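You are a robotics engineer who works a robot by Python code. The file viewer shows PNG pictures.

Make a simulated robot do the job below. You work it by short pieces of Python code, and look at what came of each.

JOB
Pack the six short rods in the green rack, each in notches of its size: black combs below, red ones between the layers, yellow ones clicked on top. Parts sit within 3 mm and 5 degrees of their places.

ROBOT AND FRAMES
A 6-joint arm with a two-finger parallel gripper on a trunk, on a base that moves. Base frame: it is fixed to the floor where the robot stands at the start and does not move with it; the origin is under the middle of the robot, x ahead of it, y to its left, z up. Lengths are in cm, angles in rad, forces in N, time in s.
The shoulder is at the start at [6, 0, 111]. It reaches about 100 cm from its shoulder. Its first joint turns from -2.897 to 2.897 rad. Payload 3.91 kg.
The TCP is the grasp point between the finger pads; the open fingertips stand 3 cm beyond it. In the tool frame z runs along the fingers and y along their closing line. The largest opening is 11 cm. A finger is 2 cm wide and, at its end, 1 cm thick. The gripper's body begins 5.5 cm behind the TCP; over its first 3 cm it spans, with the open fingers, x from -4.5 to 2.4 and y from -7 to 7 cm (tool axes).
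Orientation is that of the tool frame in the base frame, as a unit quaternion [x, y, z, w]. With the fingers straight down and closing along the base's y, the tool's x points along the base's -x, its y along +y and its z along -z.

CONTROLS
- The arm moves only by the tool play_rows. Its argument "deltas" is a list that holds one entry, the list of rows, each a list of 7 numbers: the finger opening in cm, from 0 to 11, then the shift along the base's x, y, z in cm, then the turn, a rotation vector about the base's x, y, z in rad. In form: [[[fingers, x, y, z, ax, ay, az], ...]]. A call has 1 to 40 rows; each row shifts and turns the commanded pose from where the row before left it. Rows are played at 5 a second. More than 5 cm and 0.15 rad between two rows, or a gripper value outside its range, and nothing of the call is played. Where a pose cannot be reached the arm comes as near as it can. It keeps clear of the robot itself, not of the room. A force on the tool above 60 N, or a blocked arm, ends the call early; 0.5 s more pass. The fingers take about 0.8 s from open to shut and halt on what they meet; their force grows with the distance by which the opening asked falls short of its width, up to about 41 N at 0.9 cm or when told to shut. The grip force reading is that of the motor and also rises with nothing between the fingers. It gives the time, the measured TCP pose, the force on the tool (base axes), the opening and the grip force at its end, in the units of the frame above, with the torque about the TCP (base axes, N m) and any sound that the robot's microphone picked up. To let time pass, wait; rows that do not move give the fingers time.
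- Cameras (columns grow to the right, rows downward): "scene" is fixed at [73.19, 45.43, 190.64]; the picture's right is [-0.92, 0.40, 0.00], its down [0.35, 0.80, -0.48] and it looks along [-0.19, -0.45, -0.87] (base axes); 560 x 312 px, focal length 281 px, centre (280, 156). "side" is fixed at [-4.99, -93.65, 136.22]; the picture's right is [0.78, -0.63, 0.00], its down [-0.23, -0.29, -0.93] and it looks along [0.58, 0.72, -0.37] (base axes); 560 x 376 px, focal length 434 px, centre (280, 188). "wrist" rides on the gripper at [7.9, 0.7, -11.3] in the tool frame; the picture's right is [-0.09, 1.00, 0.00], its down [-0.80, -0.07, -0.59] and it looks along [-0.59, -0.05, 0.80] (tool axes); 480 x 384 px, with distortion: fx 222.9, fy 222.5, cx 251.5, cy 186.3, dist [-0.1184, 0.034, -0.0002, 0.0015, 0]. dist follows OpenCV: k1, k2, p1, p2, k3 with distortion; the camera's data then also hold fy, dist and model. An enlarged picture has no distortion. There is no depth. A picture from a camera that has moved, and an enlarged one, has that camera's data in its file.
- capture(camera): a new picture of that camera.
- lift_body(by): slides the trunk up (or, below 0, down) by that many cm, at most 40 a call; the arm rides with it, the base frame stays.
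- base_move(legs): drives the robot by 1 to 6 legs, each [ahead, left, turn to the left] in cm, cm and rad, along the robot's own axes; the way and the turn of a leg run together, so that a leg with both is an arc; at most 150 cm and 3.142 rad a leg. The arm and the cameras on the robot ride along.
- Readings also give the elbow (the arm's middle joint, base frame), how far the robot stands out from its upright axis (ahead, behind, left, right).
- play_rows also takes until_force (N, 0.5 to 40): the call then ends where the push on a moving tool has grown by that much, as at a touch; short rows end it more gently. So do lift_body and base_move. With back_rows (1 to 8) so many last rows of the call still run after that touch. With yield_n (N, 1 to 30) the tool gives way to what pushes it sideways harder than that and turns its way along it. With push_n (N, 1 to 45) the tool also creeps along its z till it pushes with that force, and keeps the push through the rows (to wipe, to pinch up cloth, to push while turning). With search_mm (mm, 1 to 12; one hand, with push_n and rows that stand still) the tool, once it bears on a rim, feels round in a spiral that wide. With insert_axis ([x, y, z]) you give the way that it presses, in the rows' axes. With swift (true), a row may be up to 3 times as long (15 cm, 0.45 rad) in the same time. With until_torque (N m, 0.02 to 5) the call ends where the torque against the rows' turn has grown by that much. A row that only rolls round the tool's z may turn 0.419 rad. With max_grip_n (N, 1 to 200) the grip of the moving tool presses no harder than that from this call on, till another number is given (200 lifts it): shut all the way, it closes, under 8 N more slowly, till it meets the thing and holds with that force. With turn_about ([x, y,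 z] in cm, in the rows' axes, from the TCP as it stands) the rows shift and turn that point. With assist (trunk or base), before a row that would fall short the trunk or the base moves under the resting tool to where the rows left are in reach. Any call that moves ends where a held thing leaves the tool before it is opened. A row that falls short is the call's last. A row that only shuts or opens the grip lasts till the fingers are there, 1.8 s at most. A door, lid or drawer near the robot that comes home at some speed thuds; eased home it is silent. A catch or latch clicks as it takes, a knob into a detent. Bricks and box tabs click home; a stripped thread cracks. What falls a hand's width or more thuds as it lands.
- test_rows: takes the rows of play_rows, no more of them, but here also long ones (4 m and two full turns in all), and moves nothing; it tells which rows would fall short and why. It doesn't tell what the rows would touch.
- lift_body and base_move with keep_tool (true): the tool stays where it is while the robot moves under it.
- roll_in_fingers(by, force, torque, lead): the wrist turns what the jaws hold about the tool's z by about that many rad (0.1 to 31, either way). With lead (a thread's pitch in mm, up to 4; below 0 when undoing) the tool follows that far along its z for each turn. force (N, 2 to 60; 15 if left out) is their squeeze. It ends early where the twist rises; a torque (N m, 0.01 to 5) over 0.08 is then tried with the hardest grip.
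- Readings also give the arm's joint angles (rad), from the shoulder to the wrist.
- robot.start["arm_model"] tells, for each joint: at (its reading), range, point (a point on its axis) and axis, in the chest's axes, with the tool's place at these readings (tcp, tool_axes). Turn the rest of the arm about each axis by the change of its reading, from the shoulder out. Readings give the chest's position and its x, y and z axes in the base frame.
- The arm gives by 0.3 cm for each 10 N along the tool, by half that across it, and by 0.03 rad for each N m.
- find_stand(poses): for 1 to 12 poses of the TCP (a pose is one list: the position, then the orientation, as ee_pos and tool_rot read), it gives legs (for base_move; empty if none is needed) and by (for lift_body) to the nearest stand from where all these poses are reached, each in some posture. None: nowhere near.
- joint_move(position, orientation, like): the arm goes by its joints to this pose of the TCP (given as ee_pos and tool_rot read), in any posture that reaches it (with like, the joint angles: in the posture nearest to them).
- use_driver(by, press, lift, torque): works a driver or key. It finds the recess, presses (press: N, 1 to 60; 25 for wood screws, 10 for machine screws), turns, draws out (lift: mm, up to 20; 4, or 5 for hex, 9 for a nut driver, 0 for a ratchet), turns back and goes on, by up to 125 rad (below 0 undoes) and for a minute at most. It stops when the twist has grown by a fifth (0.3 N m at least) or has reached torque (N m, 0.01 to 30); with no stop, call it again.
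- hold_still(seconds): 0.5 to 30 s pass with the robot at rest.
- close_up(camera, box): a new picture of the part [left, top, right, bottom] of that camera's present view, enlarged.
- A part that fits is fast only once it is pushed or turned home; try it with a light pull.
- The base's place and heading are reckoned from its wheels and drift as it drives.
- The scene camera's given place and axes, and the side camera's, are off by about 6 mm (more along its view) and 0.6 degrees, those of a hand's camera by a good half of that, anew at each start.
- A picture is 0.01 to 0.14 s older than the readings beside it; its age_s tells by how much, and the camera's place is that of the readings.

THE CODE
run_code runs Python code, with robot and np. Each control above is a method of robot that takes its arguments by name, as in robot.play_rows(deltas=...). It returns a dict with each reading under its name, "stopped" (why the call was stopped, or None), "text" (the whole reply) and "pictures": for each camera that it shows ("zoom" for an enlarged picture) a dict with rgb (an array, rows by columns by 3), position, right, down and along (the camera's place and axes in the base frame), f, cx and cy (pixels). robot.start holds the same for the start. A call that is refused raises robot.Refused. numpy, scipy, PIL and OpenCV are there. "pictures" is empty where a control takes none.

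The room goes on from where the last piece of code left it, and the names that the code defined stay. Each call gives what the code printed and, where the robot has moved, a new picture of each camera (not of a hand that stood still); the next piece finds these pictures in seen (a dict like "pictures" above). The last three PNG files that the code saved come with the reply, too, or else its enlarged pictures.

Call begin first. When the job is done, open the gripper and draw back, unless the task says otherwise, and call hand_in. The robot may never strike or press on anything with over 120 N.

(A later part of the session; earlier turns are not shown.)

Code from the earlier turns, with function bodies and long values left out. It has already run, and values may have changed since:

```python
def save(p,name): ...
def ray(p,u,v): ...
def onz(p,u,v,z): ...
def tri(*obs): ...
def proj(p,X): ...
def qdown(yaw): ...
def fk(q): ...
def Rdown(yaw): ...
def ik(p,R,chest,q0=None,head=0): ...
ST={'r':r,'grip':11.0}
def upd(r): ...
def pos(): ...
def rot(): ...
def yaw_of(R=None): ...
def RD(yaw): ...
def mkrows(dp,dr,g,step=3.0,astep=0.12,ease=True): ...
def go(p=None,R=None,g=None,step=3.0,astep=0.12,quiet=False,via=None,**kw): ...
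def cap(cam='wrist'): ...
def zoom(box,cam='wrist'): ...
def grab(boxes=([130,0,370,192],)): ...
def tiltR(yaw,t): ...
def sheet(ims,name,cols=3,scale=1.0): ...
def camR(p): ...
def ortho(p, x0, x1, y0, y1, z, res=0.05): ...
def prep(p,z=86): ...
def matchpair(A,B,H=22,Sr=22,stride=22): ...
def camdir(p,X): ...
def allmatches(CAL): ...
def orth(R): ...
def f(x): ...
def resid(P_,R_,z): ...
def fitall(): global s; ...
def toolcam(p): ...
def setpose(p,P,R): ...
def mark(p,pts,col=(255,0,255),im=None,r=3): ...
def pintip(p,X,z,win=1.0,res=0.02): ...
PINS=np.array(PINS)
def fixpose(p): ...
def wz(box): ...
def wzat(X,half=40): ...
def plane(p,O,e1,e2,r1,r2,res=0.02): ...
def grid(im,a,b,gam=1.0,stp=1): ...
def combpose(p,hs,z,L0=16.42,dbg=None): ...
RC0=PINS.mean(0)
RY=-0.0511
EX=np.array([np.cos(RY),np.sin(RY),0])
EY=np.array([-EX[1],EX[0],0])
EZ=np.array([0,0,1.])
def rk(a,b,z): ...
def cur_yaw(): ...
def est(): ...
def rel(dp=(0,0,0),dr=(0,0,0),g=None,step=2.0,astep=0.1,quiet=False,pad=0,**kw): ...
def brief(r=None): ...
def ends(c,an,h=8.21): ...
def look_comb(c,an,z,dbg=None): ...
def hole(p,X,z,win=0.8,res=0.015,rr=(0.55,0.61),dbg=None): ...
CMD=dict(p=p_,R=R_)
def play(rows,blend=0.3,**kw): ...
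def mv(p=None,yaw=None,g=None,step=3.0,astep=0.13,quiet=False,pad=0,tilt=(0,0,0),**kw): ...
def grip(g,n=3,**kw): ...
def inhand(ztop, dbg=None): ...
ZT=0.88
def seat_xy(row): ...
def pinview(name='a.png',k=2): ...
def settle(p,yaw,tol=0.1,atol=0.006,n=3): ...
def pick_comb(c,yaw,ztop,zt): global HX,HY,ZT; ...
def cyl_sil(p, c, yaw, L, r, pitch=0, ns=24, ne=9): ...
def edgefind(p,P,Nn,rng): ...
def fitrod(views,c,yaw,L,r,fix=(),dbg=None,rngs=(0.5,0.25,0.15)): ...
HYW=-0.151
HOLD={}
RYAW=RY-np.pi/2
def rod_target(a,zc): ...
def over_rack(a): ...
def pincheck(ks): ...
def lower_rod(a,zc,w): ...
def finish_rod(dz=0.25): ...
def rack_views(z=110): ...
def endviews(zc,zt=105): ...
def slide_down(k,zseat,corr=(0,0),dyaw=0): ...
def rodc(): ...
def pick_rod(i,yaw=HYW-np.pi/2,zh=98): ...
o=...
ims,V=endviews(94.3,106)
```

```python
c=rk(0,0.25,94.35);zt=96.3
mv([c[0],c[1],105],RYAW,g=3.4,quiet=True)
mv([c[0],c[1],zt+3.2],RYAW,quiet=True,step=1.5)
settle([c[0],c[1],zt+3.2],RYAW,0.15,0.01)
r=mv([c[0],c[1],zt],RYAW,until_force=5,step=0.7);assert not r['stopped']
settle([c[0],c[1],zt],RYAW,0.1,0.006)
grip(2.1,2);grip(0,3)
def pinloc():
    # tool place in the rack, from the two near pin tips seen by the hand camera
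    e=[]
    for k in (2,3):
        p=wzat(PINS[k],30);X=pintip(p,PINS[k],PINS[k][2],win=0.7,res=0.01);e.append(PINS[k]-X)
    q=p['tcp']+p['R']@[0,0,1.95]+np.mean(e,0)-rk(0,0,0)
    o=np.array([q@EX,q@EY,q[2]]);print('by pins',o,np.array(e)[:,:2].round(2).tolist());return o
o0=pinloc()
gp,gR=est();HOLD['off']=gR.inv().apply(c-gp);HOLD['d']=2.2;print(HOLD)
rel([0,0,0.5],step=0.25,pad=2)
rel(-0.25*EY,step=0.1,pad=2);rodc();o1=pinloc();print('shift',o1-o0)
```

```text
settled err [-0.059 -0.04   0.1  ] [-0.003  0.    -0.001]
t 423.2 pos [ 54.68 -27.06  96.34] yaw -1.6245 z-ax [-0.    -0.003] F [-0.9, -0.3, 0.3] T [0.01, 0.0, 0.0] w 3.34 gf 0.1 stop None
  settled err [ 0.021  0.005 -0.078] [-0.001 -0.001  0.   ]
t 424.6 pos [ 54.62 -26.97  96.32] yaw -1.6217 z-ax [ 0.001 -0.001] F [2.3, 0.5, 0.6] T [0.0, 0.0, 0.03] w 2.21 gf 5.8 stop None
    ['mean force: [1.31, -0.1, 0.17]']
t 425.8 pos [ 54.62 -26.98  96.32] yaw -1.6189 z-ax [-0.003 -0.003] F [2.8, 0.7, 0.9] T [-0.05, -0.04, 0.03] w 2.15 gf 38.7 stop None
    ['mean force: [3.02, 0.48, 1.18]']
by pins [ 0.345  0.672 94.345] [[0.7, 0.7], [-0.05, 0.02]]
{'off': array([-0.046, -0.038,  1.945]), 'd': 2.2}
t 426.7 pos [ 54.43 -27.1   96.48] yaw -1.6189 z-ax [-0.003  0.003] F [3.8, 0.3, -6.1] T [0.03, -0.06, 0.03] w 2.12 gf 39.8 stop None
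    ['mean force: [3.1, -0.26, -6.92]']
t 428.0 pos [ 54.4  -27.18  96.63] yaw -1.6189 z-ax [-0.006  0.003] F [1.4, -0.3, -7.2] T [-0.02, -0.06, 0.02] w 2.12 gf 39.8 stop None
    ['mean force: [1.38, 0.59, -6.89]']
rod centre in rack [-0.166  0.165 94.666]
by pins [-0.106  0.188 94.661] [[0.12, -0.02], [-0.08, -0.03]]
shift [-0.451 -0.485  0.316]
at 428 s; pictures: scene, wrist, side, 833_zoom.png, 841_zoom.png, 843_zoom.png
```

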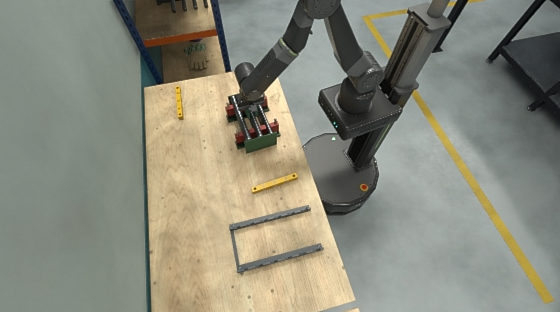

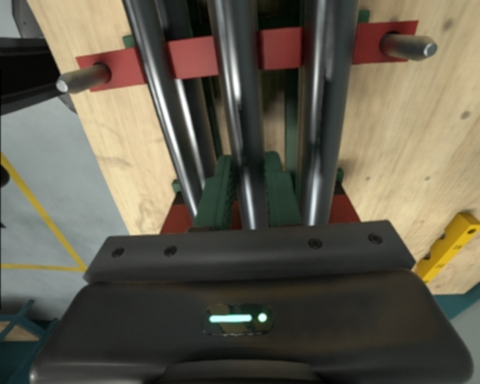

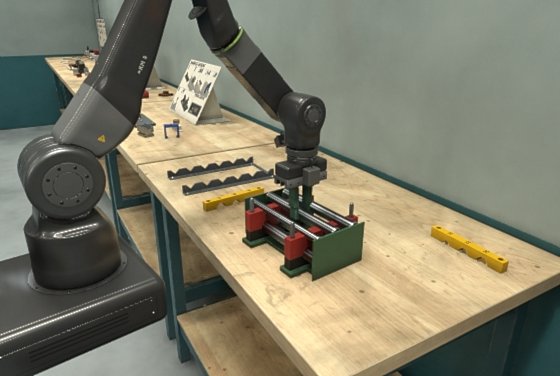

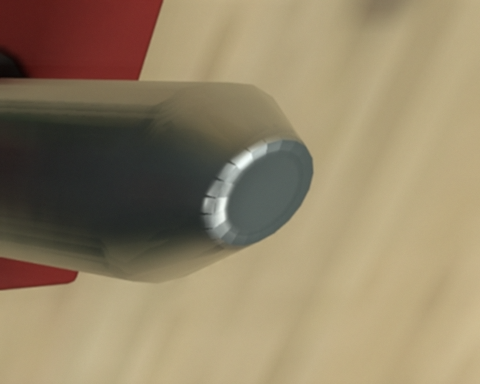

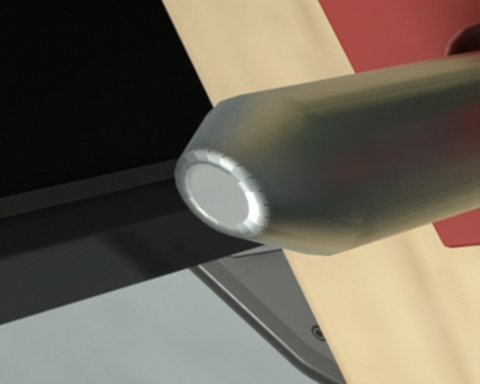

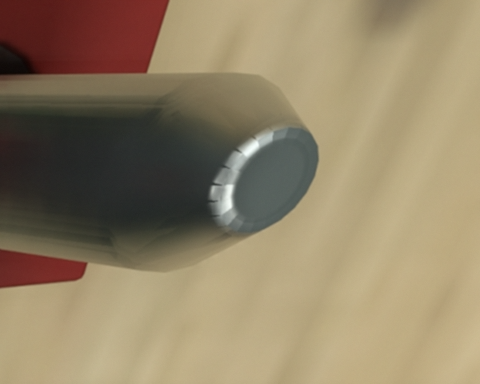

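```python
rel(0.1*EX-0.1*EY+0.1*EZ,step=0.2,pad=2);rodc();o1=pinloc()
r=rel([0,0,-0.8],step=0.1,until_force=5);rodc();o1=pinloc()
save(cap(),'a.png')
```

```text
t 428.7 pos [ 54.38 -27.25  96.66] yaw -1.6189 z-ax [-0.006  0.003] F [1.3, 0.5, -6.8] T [0.03, 0.0, -0.03] w 2.12 gf 39.0 stop None
    ['mean force: [0.23, 0.25, -7.38]']
rod centre in rack [-0.259 -0.059 94.69 ]
by pins [-0.059  0.061 94.685] [[0.27, 0.06], [0.06, 0.07]]
t 431.0 pos [ 54.49 -27.44  96.29] yaw -1.6189 z-ax [-0.006  0.003] F [-0.5, -0.8, -0.5] T [-0.19, -0.01, -0.1] w 2.16 gf 38.9 stop stopped in row 9: the force on the tool changed by as much as was asked; the commanded pose now lies on the row's line, as far along as the tool got
    ["stopped in row 9: the force on the tool changed by as much as was asked; the commanded pose now lies on the row's line, as far along as the tool got"]
rod centre in rack [-0.058 -0.188 94.377]
by pins [ 0.059 -0.032 94.372] [[0.19, 0.11], [-0.02, 0.1]]
at 431 s; pictures: scene, wrist, side, a.png
```

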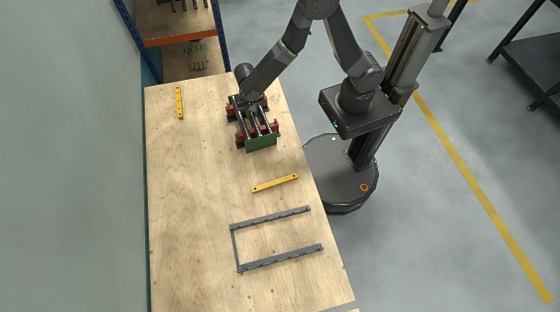

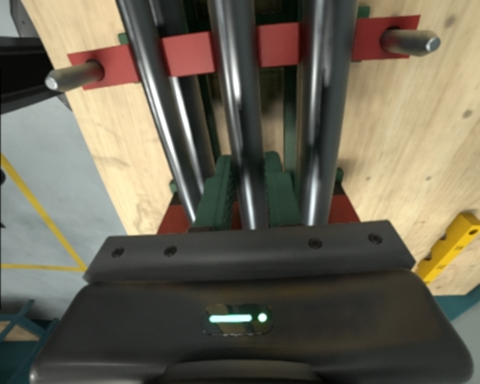

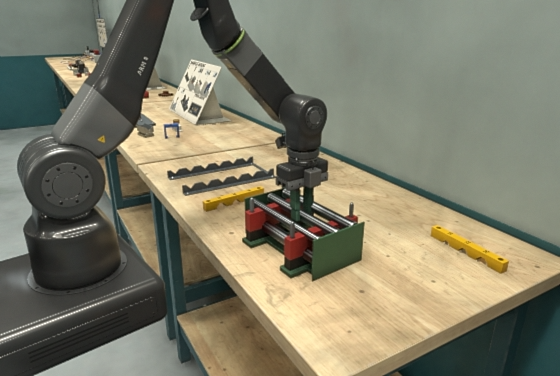

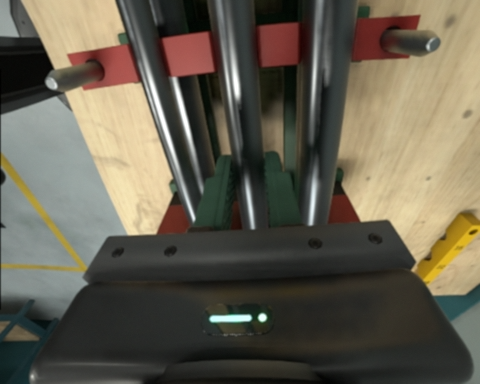

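```python
grip(3.1,3)
CMD['p'],CMD['R']=est()
rel([0,0,3],step=1,quiet=True);rel([0,0,6],step=2.5,quiet=True)
ims,V=endviews(94.3,106)
sheet(ims,'a.png',1)
```

```text
t 432.1 pos [ 54.55 -27.41  96.11] yaw -1.6189 z-ax [ 0.003 -0.   ] F [0.0, -0.1, -0.1] T [0.01, 0.0, 0.02] w 3.07 gf 0.0 stop None
    ['mean force: [-0.13, 0.1, -0.19]']
at 438 s; pictures: scene, wrist, side, a.png
```

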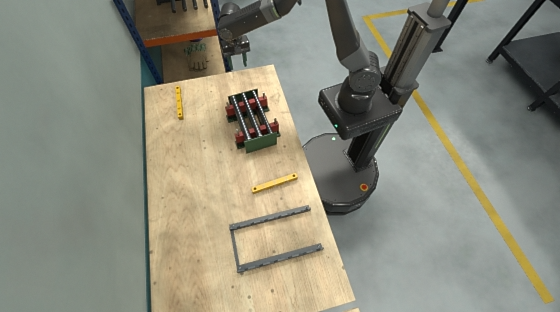

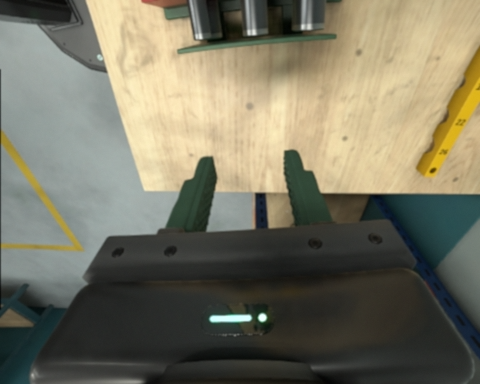

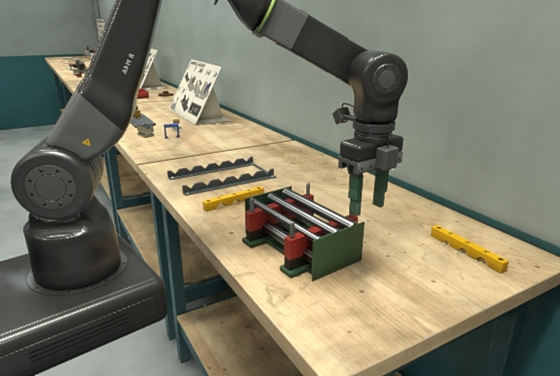

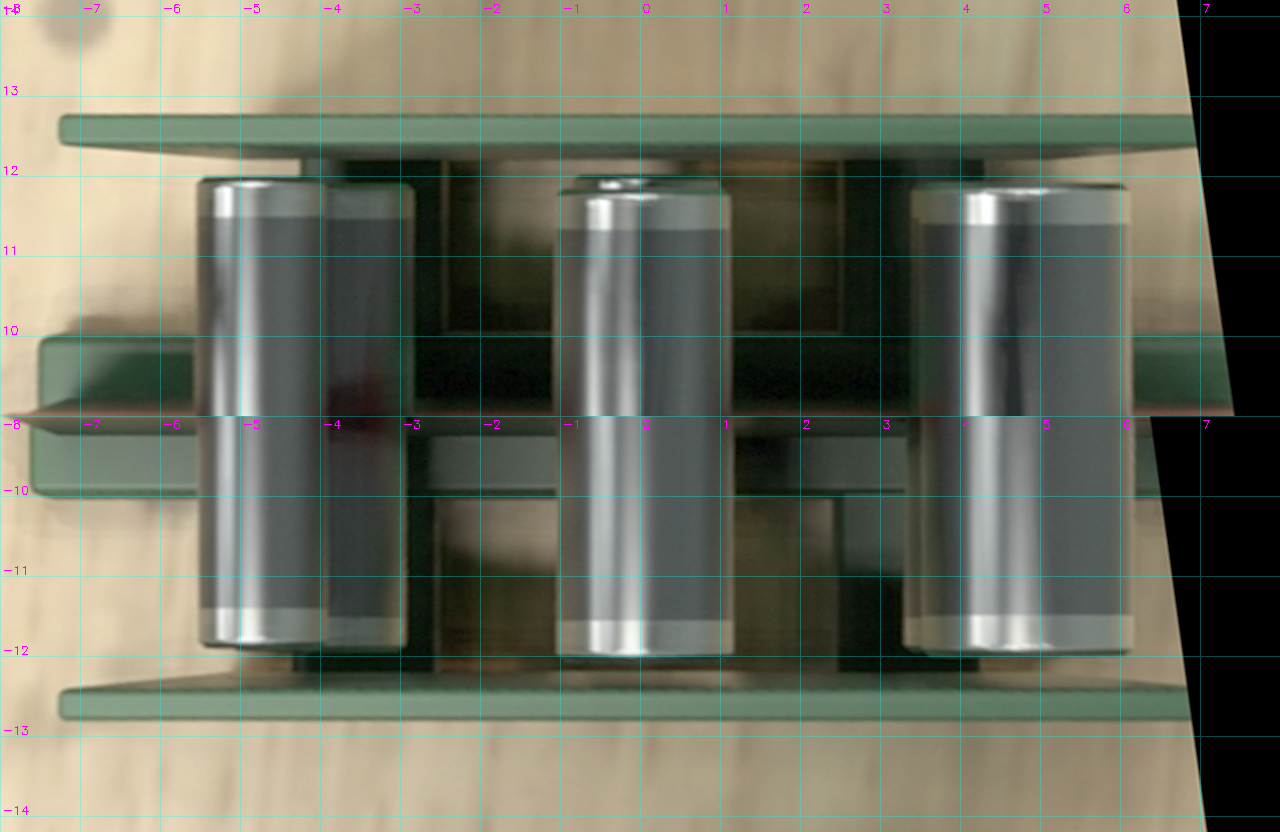

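```python
mv([56,-22,109],0.7,g=4.2,quiet=True)
mv([56.56,3.19,107],np.pi-0.0505,quiet=True)
mv([56.56,3.19,97],np.pi-0.0505)
dbg=[];cb,ab=look_comb([56.56,3.19],np.pi-0.0505,88.55,dbg);sheet(dbg,'a.png',3)
```

```text
t 449.9 pos [56.59  3.07 97.09] yaw 3.0876 z-ax [0.    0.004] F [-0.5, 0.4, 0.5] T [-0.01, -0.02, 0.0] w 4.15 gf 0.1 stop None
comb c [56.529  3.236 88.616] ang 3.0904 scores 3.64 3.60 tcp [56.613  3.224 97.173] rel(tool) [-0.072  0.015  8.558] dyaw 0.0021
at 450 s; pictures: scene, wrist, side, a.png
```

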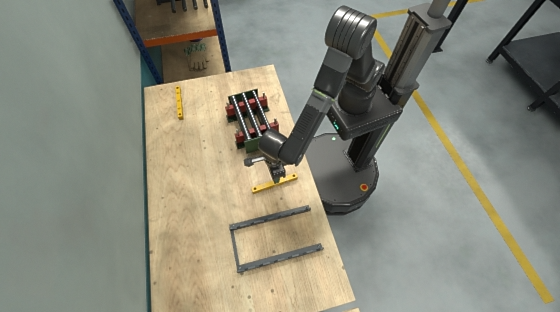

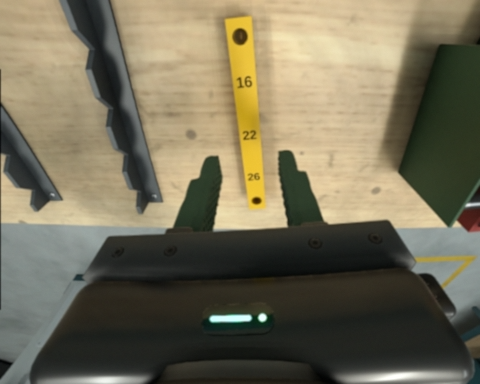

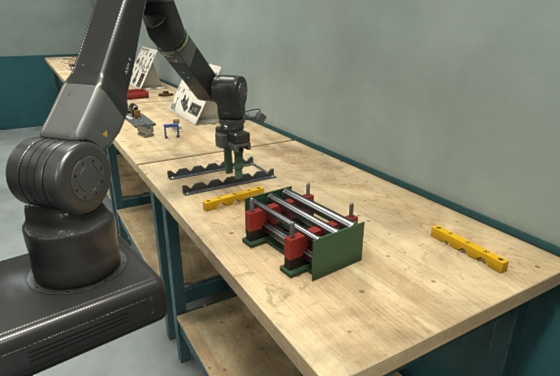

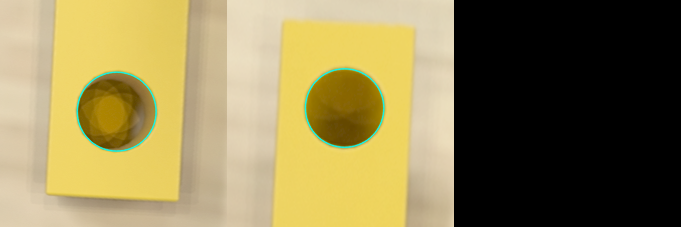

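```python
CH=2.5
dbg=pick_comb([56.55,3.21],3.0905,88.57,90.55)
mv([56.55,3.21,107.5],3.0905,quiet=True)
t=seat_xy(1)
mv([t[0],t[1],107.5],RY,quiet=True)
mv([t[0],t[1],102.8],RY,step=1.5)
ims=pinview(k=2);ims.append(zoom([235,160,345,235],'side'))
sheet(ims+dbg,'a.png',3)
```

```text
t 452.2 pos [56.66  3.13 90.64] yaw 3.0876 z-ax [0.    0.004] F [0.5, 0.5, 0.3] T [-0.02, 0.0, 0.02] w 4.15 gf 0.0 stop None
  settled err [ 0.116 -0.09   0.083] [ 0.003  0.001 -0.002]
t 453.1 pos [56.69  3.12 90.61] yaw 3.0876 z-ax [-0.002  0.002] F [0.4, 0.6, -0.1] T [0.01, 0.0, -0.02] w 1.98 gf 5.8 stop None
    ['mean force: [0.14, -0.04, 0.0]']
t 454.1 pos [56.63  3.16 90.6 ] yaw 3.0876 z-ax [-0.002  0.   ] F [0.5, 0.2, -0.5] T [0.01, -0.01, 0.01] w 1.97 gf 40.1 stop None
    ['mean force: [0.04, -0.06, -0.15]']
grasp [56.643  3.214 90.59 ]
in hand: hole [ 8.136 -0.001  2.02 ] r 0.591 sc 3.64
t 455.3 pos [56.66  3.15 93.45] yaw 3.0876 z-ax [-0.004  0.   ] F [-0.4, 0.0, -1.0] T [0.0, -0.01, -0.02] w 1.97 gf 39.6 stop None
in hand: hole [8.14  0.015 2.02 ] r 0.615 sc 2.67
t 464.0 pos [ 54.65 -19.82 102.72] yaw -0.0480 z-ax [-0.002 -0.002] F [0.5, 0.0, -0.7] T [0.0, 0.01, 0.0] w 1.97 gf 39.7 stop None
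tcp [ 54.701 -19.799 102.648] hole bottom [ 46.562 -19.411  98.151] pin seen None pin-hole None
at 464 s; pictures: scene, wrist, side, a.png
```

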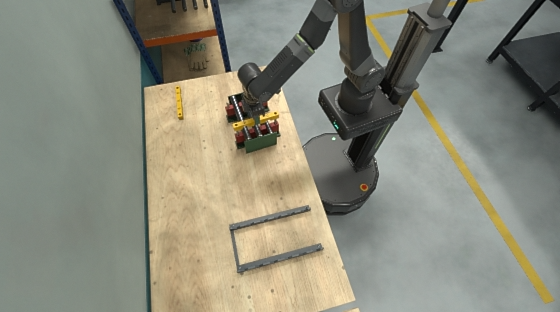

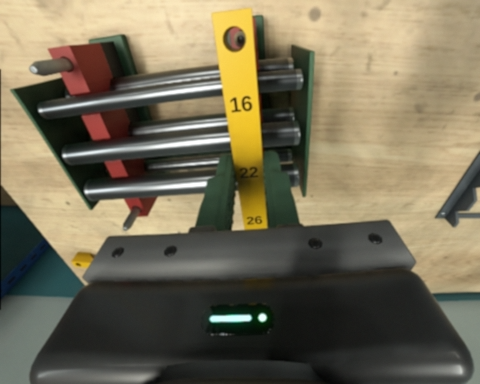

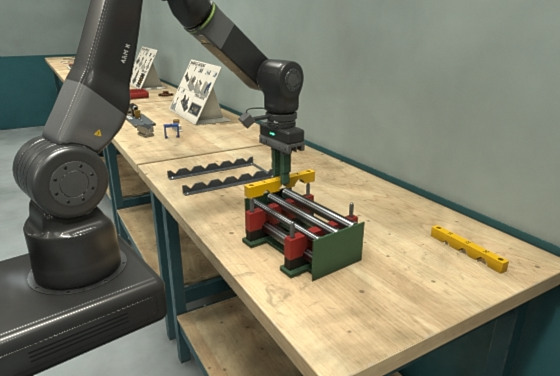

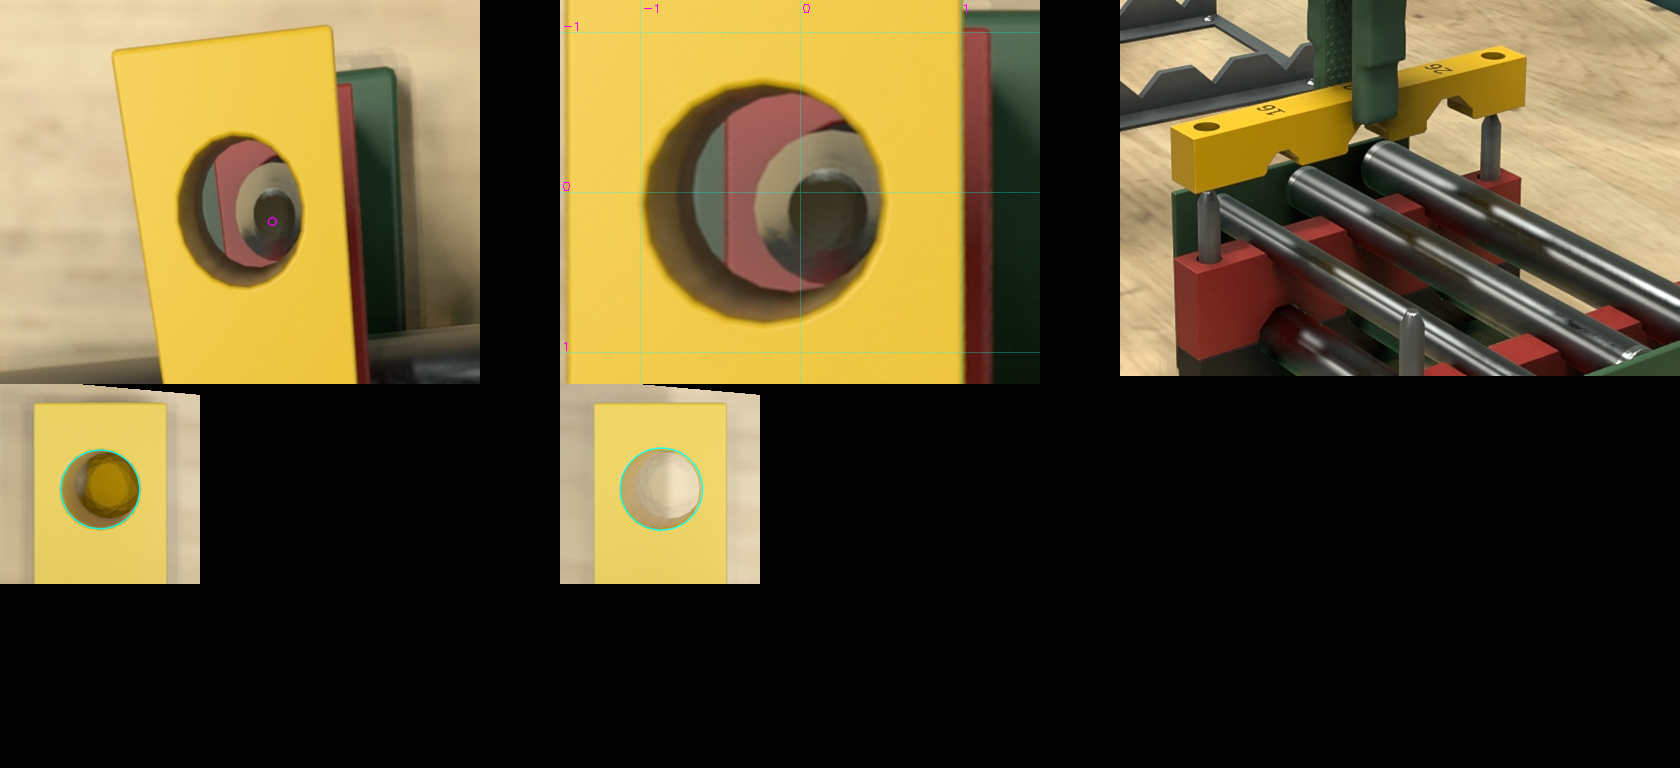

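```python
rel(0.1*EX+0.15*EY+np.array([0,0,-0.3]),quiet=True)
ims=pinview(k=2)
r=rel([0,0,-2.0],step=0.4,until_force=6,pad=2)
ims+=pinview(k=2)
if not r['stopped']: r=rel([0,0,-2.2],step=0.15,until_force=6)
print(est()[0],'comb bottom',est()[0][2]-ZT-CH)
ims.append(zoom([235,170,330,240],'side'))
sheet(ims,'a.png',3)
```

```text
tcp [ 54.907 -19.662 102.338] hole bottom [ 46.77  -19.285  97.837] pin seen None pin-hole None
t 466.3 pos [ 54.83 -19.76 100.56] yaw -0.0500 z-ax [-0.    -0.002] F [-0.9, -1.6, 0.0] T [-0.07, 0.0, -0.09] w 1.97 gf 39.6 stop None
    ['mean force: [-0.94, -1.28, -0.78]']
tcp [ 54.933 -19.732 100.523] hole bottom [ 46.803 -19.337  96.009] pin seen [ 46.696 -19.421  97.393] pin-hole [-0.107 -0.084  1.385]
t 469.7 pos [ 54.81 -19.76  98.82] yaw -0.0500 z-ax [ 0.002 -0.002] F [-0.3, -3.2, -1.0] T [0.11, -0.13, -0.11] w 1.97 gf 40.0 stop stopped in row 14: the force on the tool changed by as much as was asked; the commanded pose now lies on the row's line, as far along as the tool got
    ['heard: snap', "stopped in row 14: the force on the tool changed by as much as was asked; the commanded pose now lies on the row's line, as far along as the tool got"]
[ 54.806 -19.71   98.789] comb bottom 94.26883798326361
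at 470 s; pictures: scene, wrist, side, a.png
```

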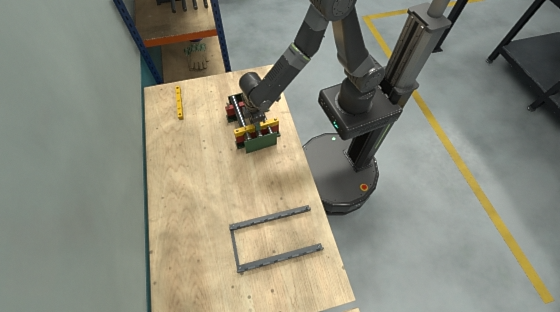

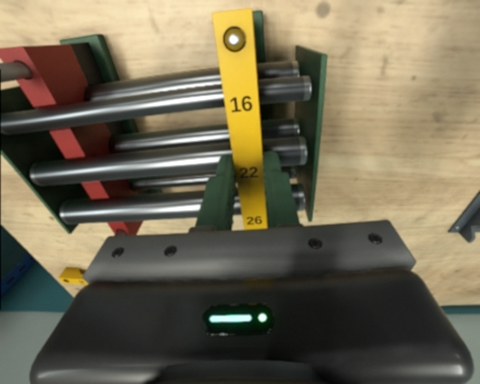

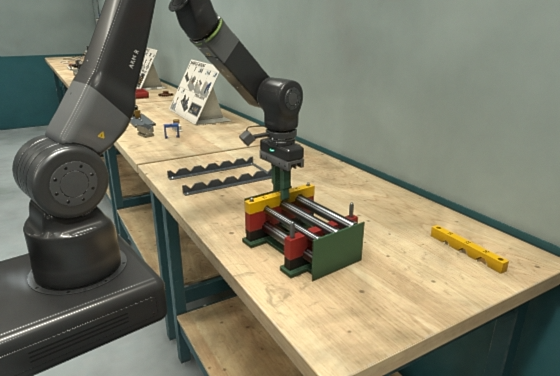

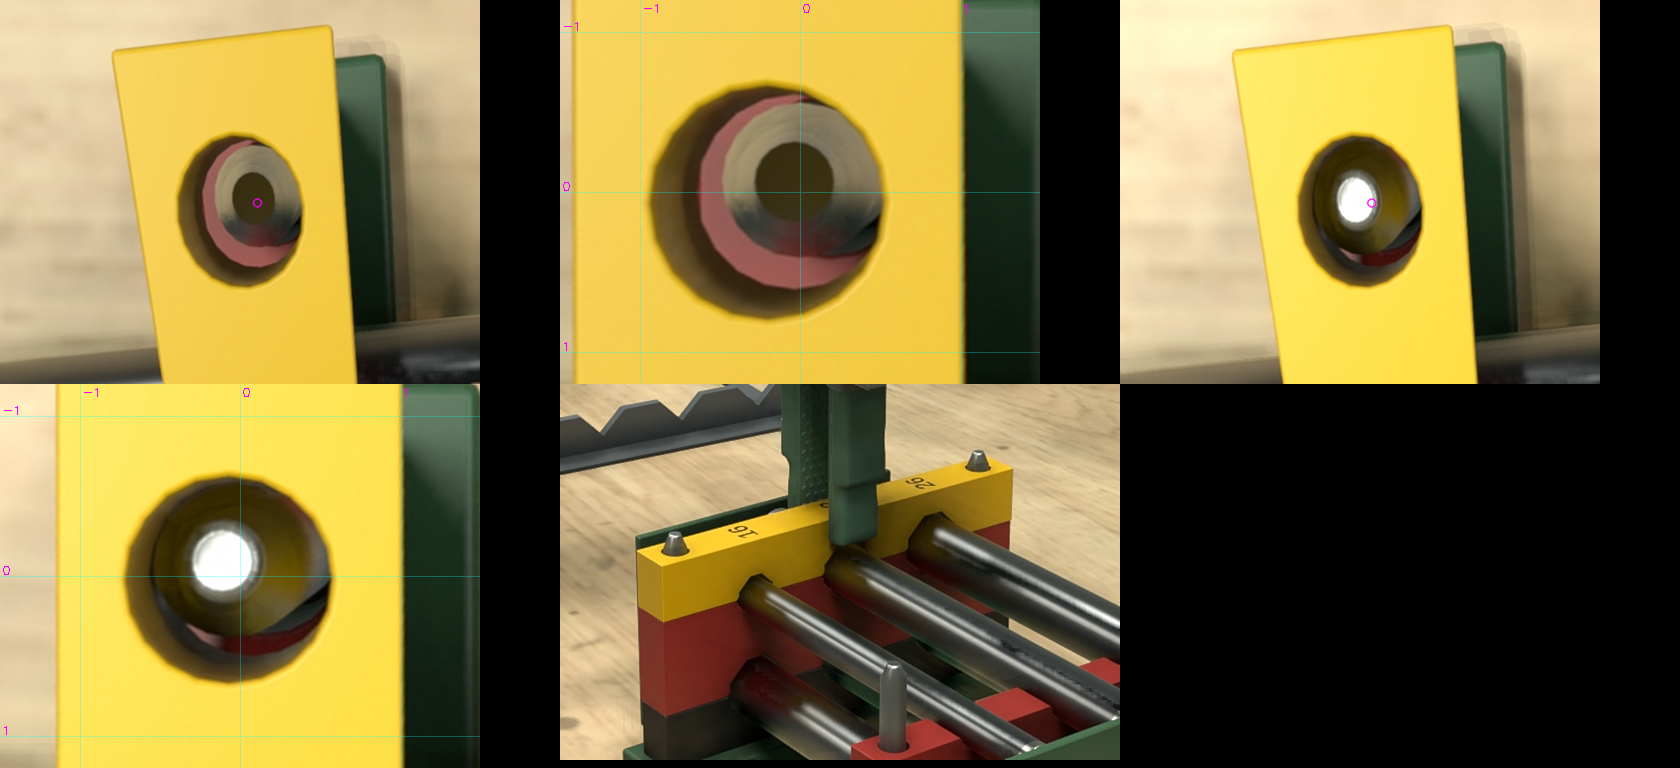

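```python
def press_pull():
    z0=est()[0][2]
    rel([0,0,-0.5],step=0.1,until_force=10);z1=est()[0][2]
    brief(upd(robot.hold_still(seconds=0.5)))
    r=rel([0,0,0.1],step=0.1,pad=3,blend=0)
    r=rel([0,0,0.5],step=0.06,until_force=4.5);z2=est()[0][2]
    brief(upd(robot.hold_still(seconds=0.5)))
    print(z0,z1,z2)
press_pull()
save(zoom([235,170,330,240],'side'),'a.png')
```

```text
t 471.5 pos [ 54.81 -19.76  98.82] yaw -0.0500 z-ax [ 0.002 -0.002] F [-0.4, -2.5, 0.0] T [0.05, -0.1, -0.04] w 1.97 gf 39.5 stop stopped in row 6: the force on the tool changed by as much as was asked; the commanded pose now lies on the row's line, as far along as the tool got
    ["stopped in row 6: the force on the tool changed by as much as was asked; the commanded pose now lies on the row's line, as far along as the tool got"]
t 472.0 pos [ 54.81 -19.76  98.82] yaw -0.0500 z-ax [ 0.002 -0.002] F [2.2, -2.2, -1.4] T [0.06, -0.07, -0.03] w 1.97 gf 39.5 stop None
    ['mean force: [1.15, -2.59, -0.82]']
t 472.8 pos [ 54.81 -19.75  98.82] yaw -0.0500 z-ax [ 0.002 -0.002] F [1.4, -5.5, -0.2] T [0.17, -0.12, -0.14] w 1.97 gf 39.8 stop None
    ['mean force: [1.63, -5.3, -0.92]']
t 474.1 pos [ 54.81 -19.75  98.82] yaw -0.0500 z-ax [ 0.002 -0.002] F [-2.3, -4.8, 1.0] T [0.04, -0.09, -0.06] w 1.97 gf 39.7 stop stopped in row 4: the force on the tool changed by as much as was asked; the commanded pose now lies on the row's line, as far along as the tool got
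    ["stopped in row 4: the force on the tool changed by as much as was asked; the commanded pose now lies on the row's line, as far along as the tool got"]
t 474.6 pos [ 54.81 -19.75  98.82] yaw -0.0500 z-ax [-0.    -0.002] F [-1.4, -5.7, -0.2] T [0.05, -0.15, -0.08] w 1.97 gf 40.0 stop None
    ['mean force: [-1.54, -4.89, -0.86]']
98.7888827731189 98.78841135975767 98.78837114229778
at 475 s; pictures: scene, wrist, side, a.png
```

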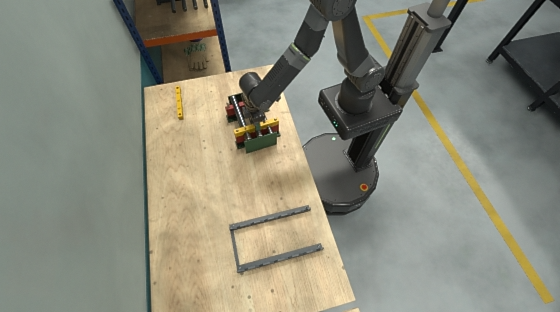

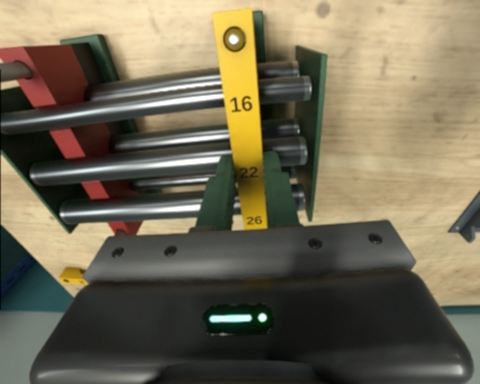

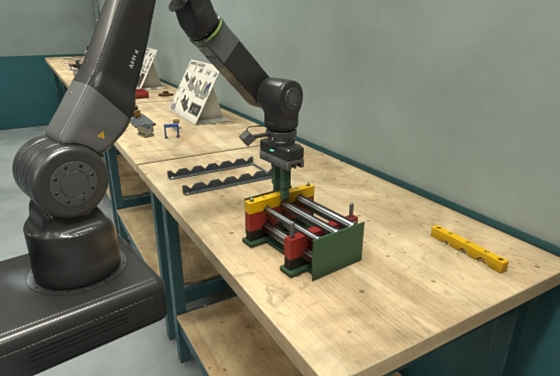

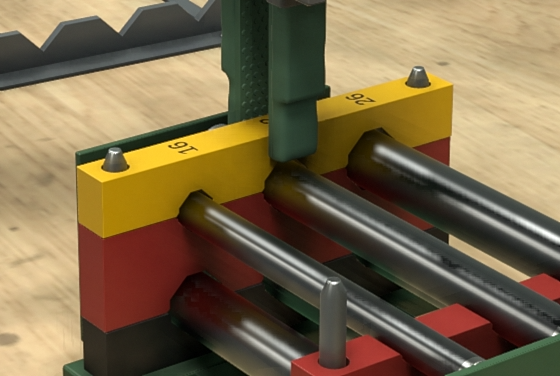

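```python
grip(3.6,3)
CMD['p'],CMD['R']=est()
rel([0,0,3],step=1,quiet=True);rel([0,0,7],step=2.5,quiet=True)
r=upd(robot.base_move(legs=[[0,-11,0]]));print(r['text'])
CMD['p'],CMD['R']=est()
# find the pins again after the drive
NP=[]
mv(rk(-3,-5,109),RY,g=11,quiet=True)
obs={0:[],1:[]}
for pp,yw in ((rk(-3,-5,109),RY),(rk(4,-10,108),RY),(rk(0,-4,108),RYAW)):
    mv(pp,yw,quiet=True)
    for k in (0,1):
        p=wzat(PINS[k],30);X=pintip(p,PINS[k],PINS[k][2],win=1.0,res=0.0125)
        print(k,None if X is None else X-PINS[k]);NP.append(mark(p,[PINS[k]]+([] if X is None else [X])))
        if X is not None: obs[k].append(X)
sheet(NP,'a.png',3,0.7)
```

```text
t 477.2 pos [ 54.85 -19.65  98.83] yaw -0.0500 z-ax [-0.    -0.002] F [0.3, 0.4, -0.3] T [0.0, 0.0, -0.01] w 3.56 gf 0.1 stop None
    ['mean force: [-0.25, -0.46, -0.17]']
time: 481.2
ee_pos: [54.79, -30.72, 108.66]
tool_rot: [0.024, 1.0, 0.0, 0.0]
force: [-0.1, 0.1, 0.1]
ft_torque: [0.0, 0.0, -0.03]
grip_width: 3.56
grasp_force: 0.0
joint angles: [-0.094, 0.489, 0.0, 1.595, 0.0, 1.058, 0.145]
elbow: [25.05, -27.06, 151.02]
trunk travel left (down, up): [-52.5, 1.5]
robot x, y, heading: [3.39, -28.32, 0.009]
stands out: [55.8, 28.0, 28.0, 28.0]
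chest position: [3.56, -28.57, 111.1]
chest axes: [[1.0, 0.0047, -0.001], [-0.0047, 1.0, 0.0001], [0.001, -0.0001, 1.0]]
0 [0.05  0.212 0.   ]
1 [0.075 0.2   0.   ]
0 None
1 [0.038 0.212 0.   ]
0 [0.025 0.15  0.   ]
1 None
at 487 s; pictures: scene, wrist, side, a.png
```

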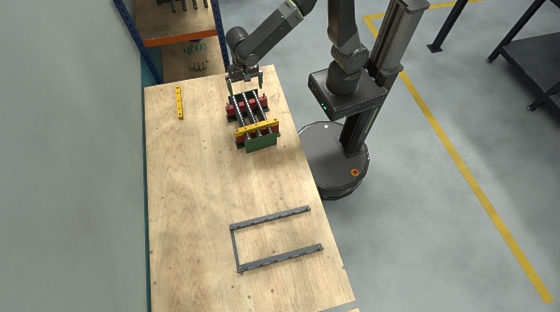

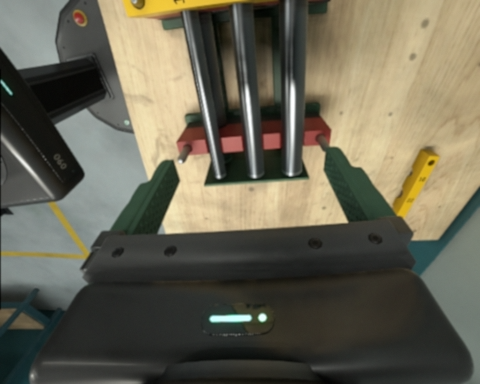

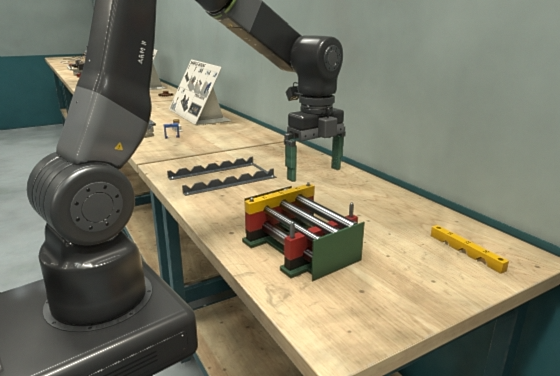

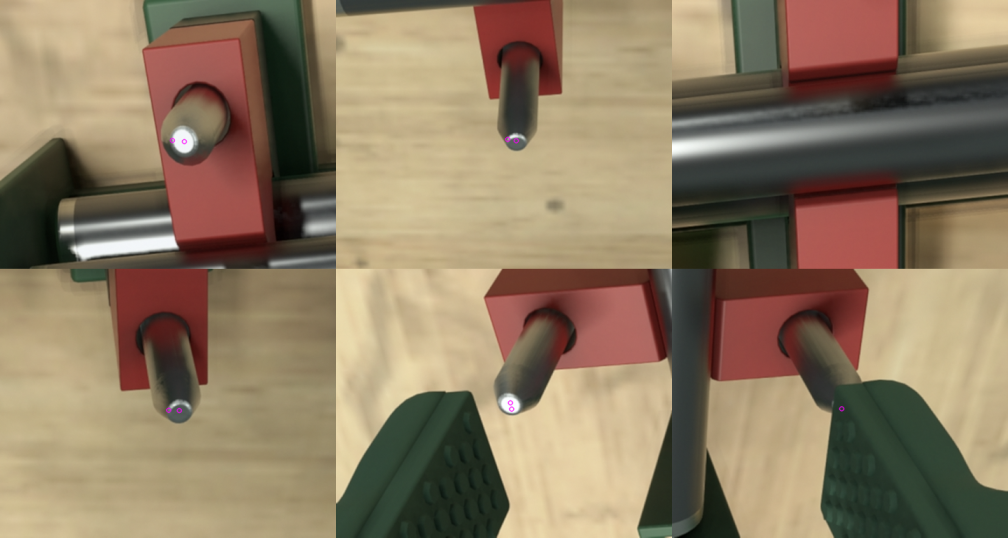

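```python
SH=np.array([0.047,0.195,0]);PINS=PINS+SH;RC0=RC0+SH
c2=np.array([81.9,-52.81])+SH[:2];y2=1.4049-np.pi
mv([72,-45,106],y2,g=4.2,quiet=True)
mv([c2[0],c2[1],97],y2,step=2)
dbg=[];cb,ab=look_comb(c2,y2,88.57,dbg);sheet(dbg,'a.png',3);print(ST['r']['joint angles'])
```

```text
t 492.5 pos [ 81.95 -52.57  96.94] yaw -1.7365 z-ax [-0.001  0.002] F [0.0, -0.6, 0.0] T [0.01, 0.06, 0.0] w 4.22 gf 0.0 stop None
comb c [ 81.916 -52.638  88.592] ang -1.7367 scores 3.50 3.63 tcp [ 81.953 -52.566  96.964] rel(tool) [-0.086 -0.012  8.372] dyaw -0.0011
[0.237, 1.323, 0.0, 0.354, 0.0, 1.463, 1.503]
at 493 s; pictures: scene, wrist, side, a.png
```

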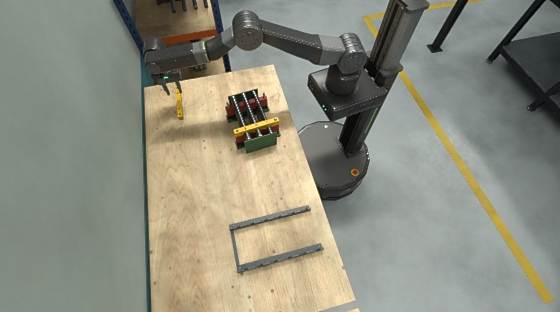

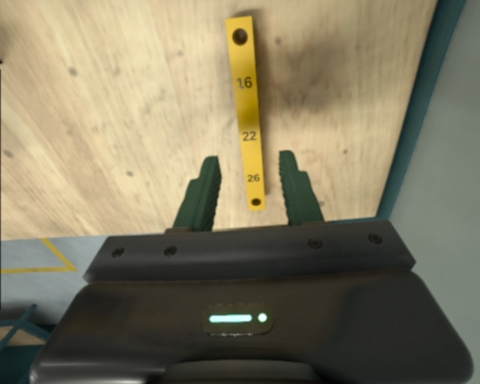

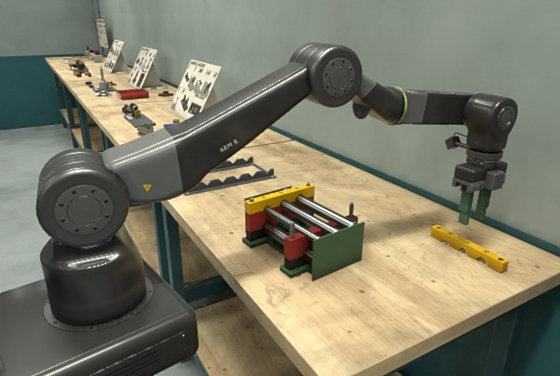

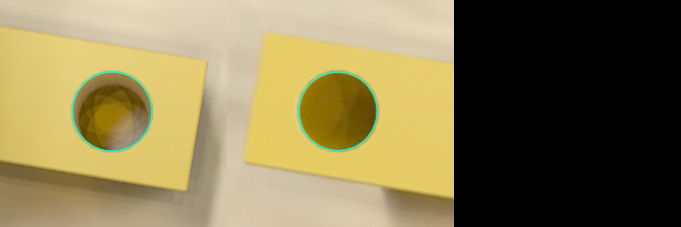

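```python
dbg=pick_comb([81.92,-52.63],-1.7367,88.58,90.55)
mv([77,-50,107.5],-1.7367,quiet=True,step=2)
t=seat_xy(-1)
mv([t[0],t[1],107.5],RY,quiet=True)
mv([t[0],t[1],102.7],RY,step=1.5)
ims=pinview(k=0);ims.append(zoom([265,180,375,255],'side'))
sheet(ims+dbg,'a.png',3)
```

```text
t 494.9 pos [ 82.09 -52.66  90.44] yaw -1.7365 z-ax [0. 0.] F [-0.3, 0.3, -0.7] T [0.02, -0.03, -0.01] w 4.22 gf 0.1 stop None
  settled err [ 0.006 -0.015  0.019] [0.    0.    0.001]
t 496.9 pos [ 81.91 -52.71  90.55] yaw -1.7365 z-ax [-0.004  0.002] F [-0.1, 0.3, -0.5] T [-0.01, -0.03, 0.0] w 2.0 gf 3.8 stop None
    ['mean force: [0.27, 0.16, 0.06]']
t 498.1 pos [ 81.93 -52.74  90.55] yaw -1.7365 z-ax [-0.007  0.002] F [-0.1, 1.4, 0.4] T [-0.04, -0.01, 0.0] w 1.95 gf 39.8 stop None
    ['mean force: [-0.01, 0.2, 0.34]']
grasp [ 81.916 -52.685  90.518]
in hand: hole [8.371 0.013 1.938] r 0.592 sc 3.48
t 499.2 pos [ 81.87 -52.93  93.55] yaw -1.7365 z-ax [-0.007  0.002] F [0.2, -0.1, -0.7] T [0.0, 0.02, -0.03] w 1.95 gf 39.9 stop None
in hand: hole [8.37  0.019 1.938] r 0.606 sc 3.00
t 506.7 pos [ 54.32 -34.61 102.78] yaw -0.0500 z-ax [ 0.002 -0.   ] F [-0.4, 0.0, -0.3] T [-0.04, -0.03, 0.02] w 1.95 gf 39.3 stop None
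tcp [ 54.346 -34.521 102.803] hole bottom [ 45.991 -34.093  98.357] pin seen None pin-hole None
at 507 s; pictures: scene, wrist, side, a.png
```

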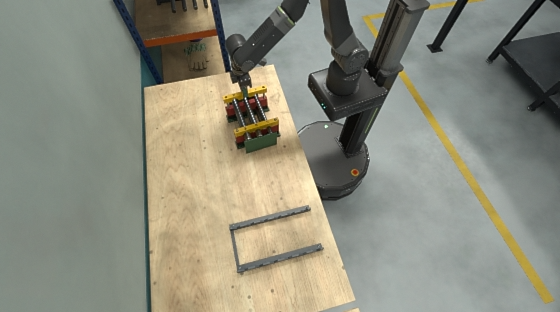

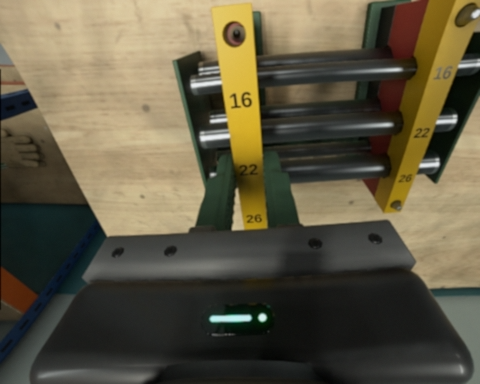

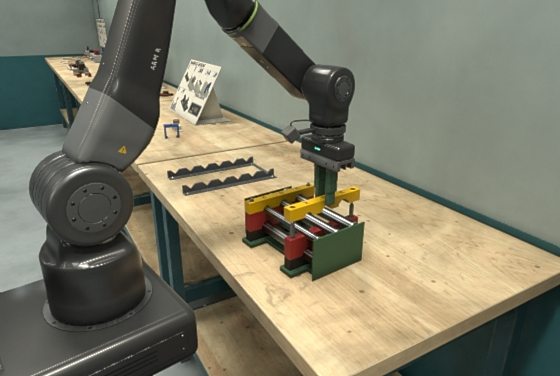

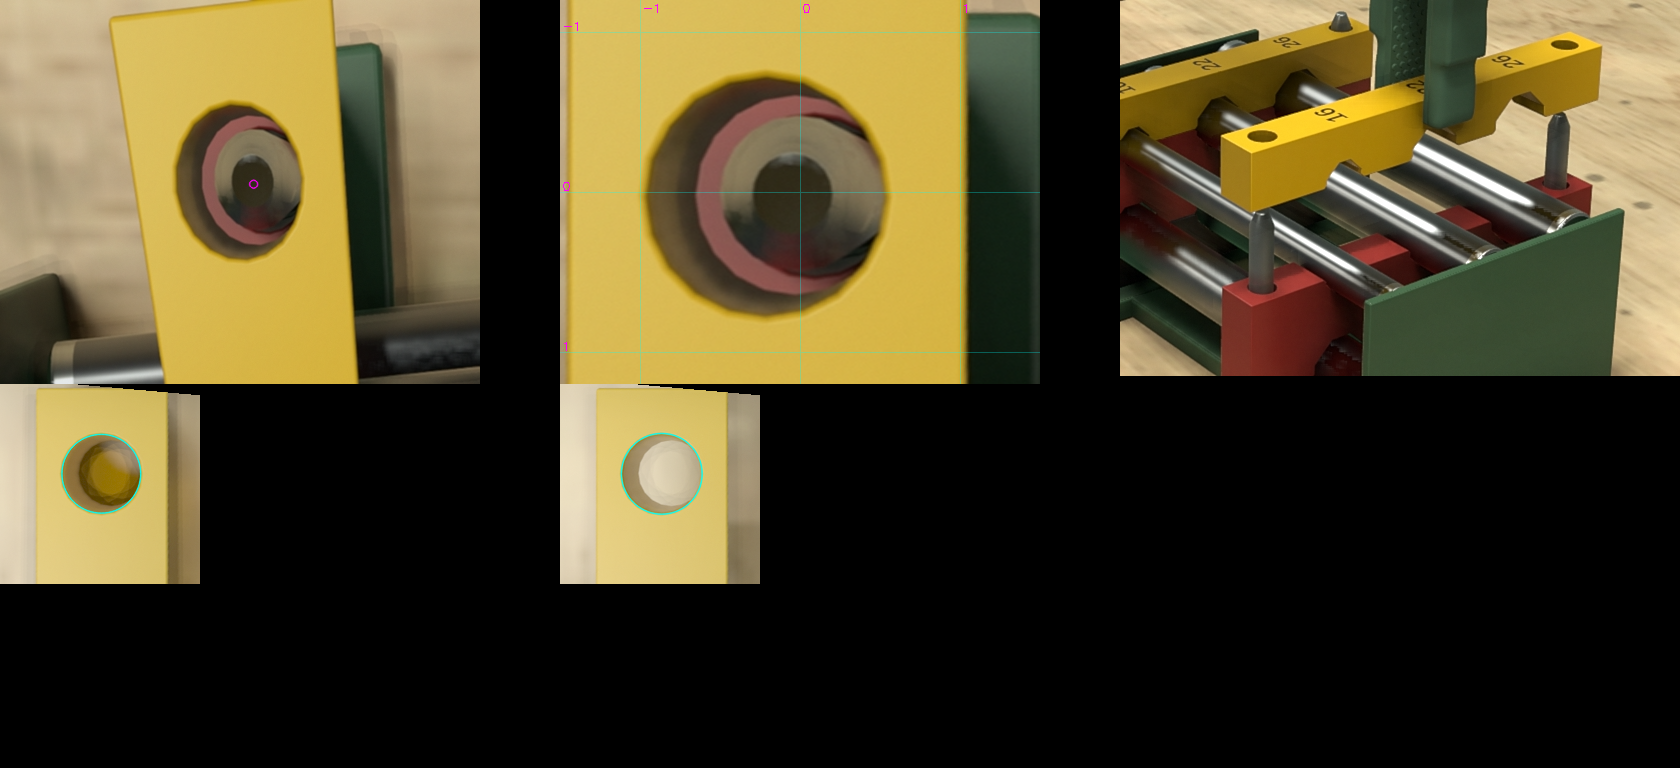

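```python
r=rel([0,0,-2.4],step=0.4,until_force=6,pad=2)
ims=pinview(k=0)
if not r['stopped']: r=rel([0,0,-2.2],step=0.15,until_force=6)
print(est()[0],'comb bottom',est()[0][2]-ZT-CH)
ims.append(zoom([265,190,375,270],'side'))
sheet(ims,'a.png',3)
```

```text
t 508.7 pos [ 54.38 -34.63 100.33] yaw -0.0500 z-ax [ 0.002 -0.   ] F [1.0, -0.1, -0.5] T [0.01, 0.02, 0.04] w 1.95 gf 39.9 stop None
    ['mean force: [0.08, -0.05, -1.24]']
tcp [ 54.42  -34.616 100.327] hole bottom [ 46.064 -34.189  95.881] pin seen [ 46.025 -34.217  97.404] pin-hole [-0.04  -0.028  1.522]
t 511.9 pos [ 54.3  -34.66  98.77] yaw -0.0500 z-ax [0. 0.] F [0.3, -0.9, -0.9] T [0.0, -0.03, 0.01] w 1.95 gf 39.7 stop stopped in row 13: the force on the tool changed by as much as was asked; the commanded pose now lies on the row's line, as far along as the tool got
    ['heard: snap', "stopped in row 13: the force on the tool changed by as much as was asked; the commanded pose now lies on the row's line, as far along as the tool got"]
[ 54.35  -34.557  98.782] comb bottom 94.34480563896547
at 512 s; pictures: scene, wrist, side, a.png
```

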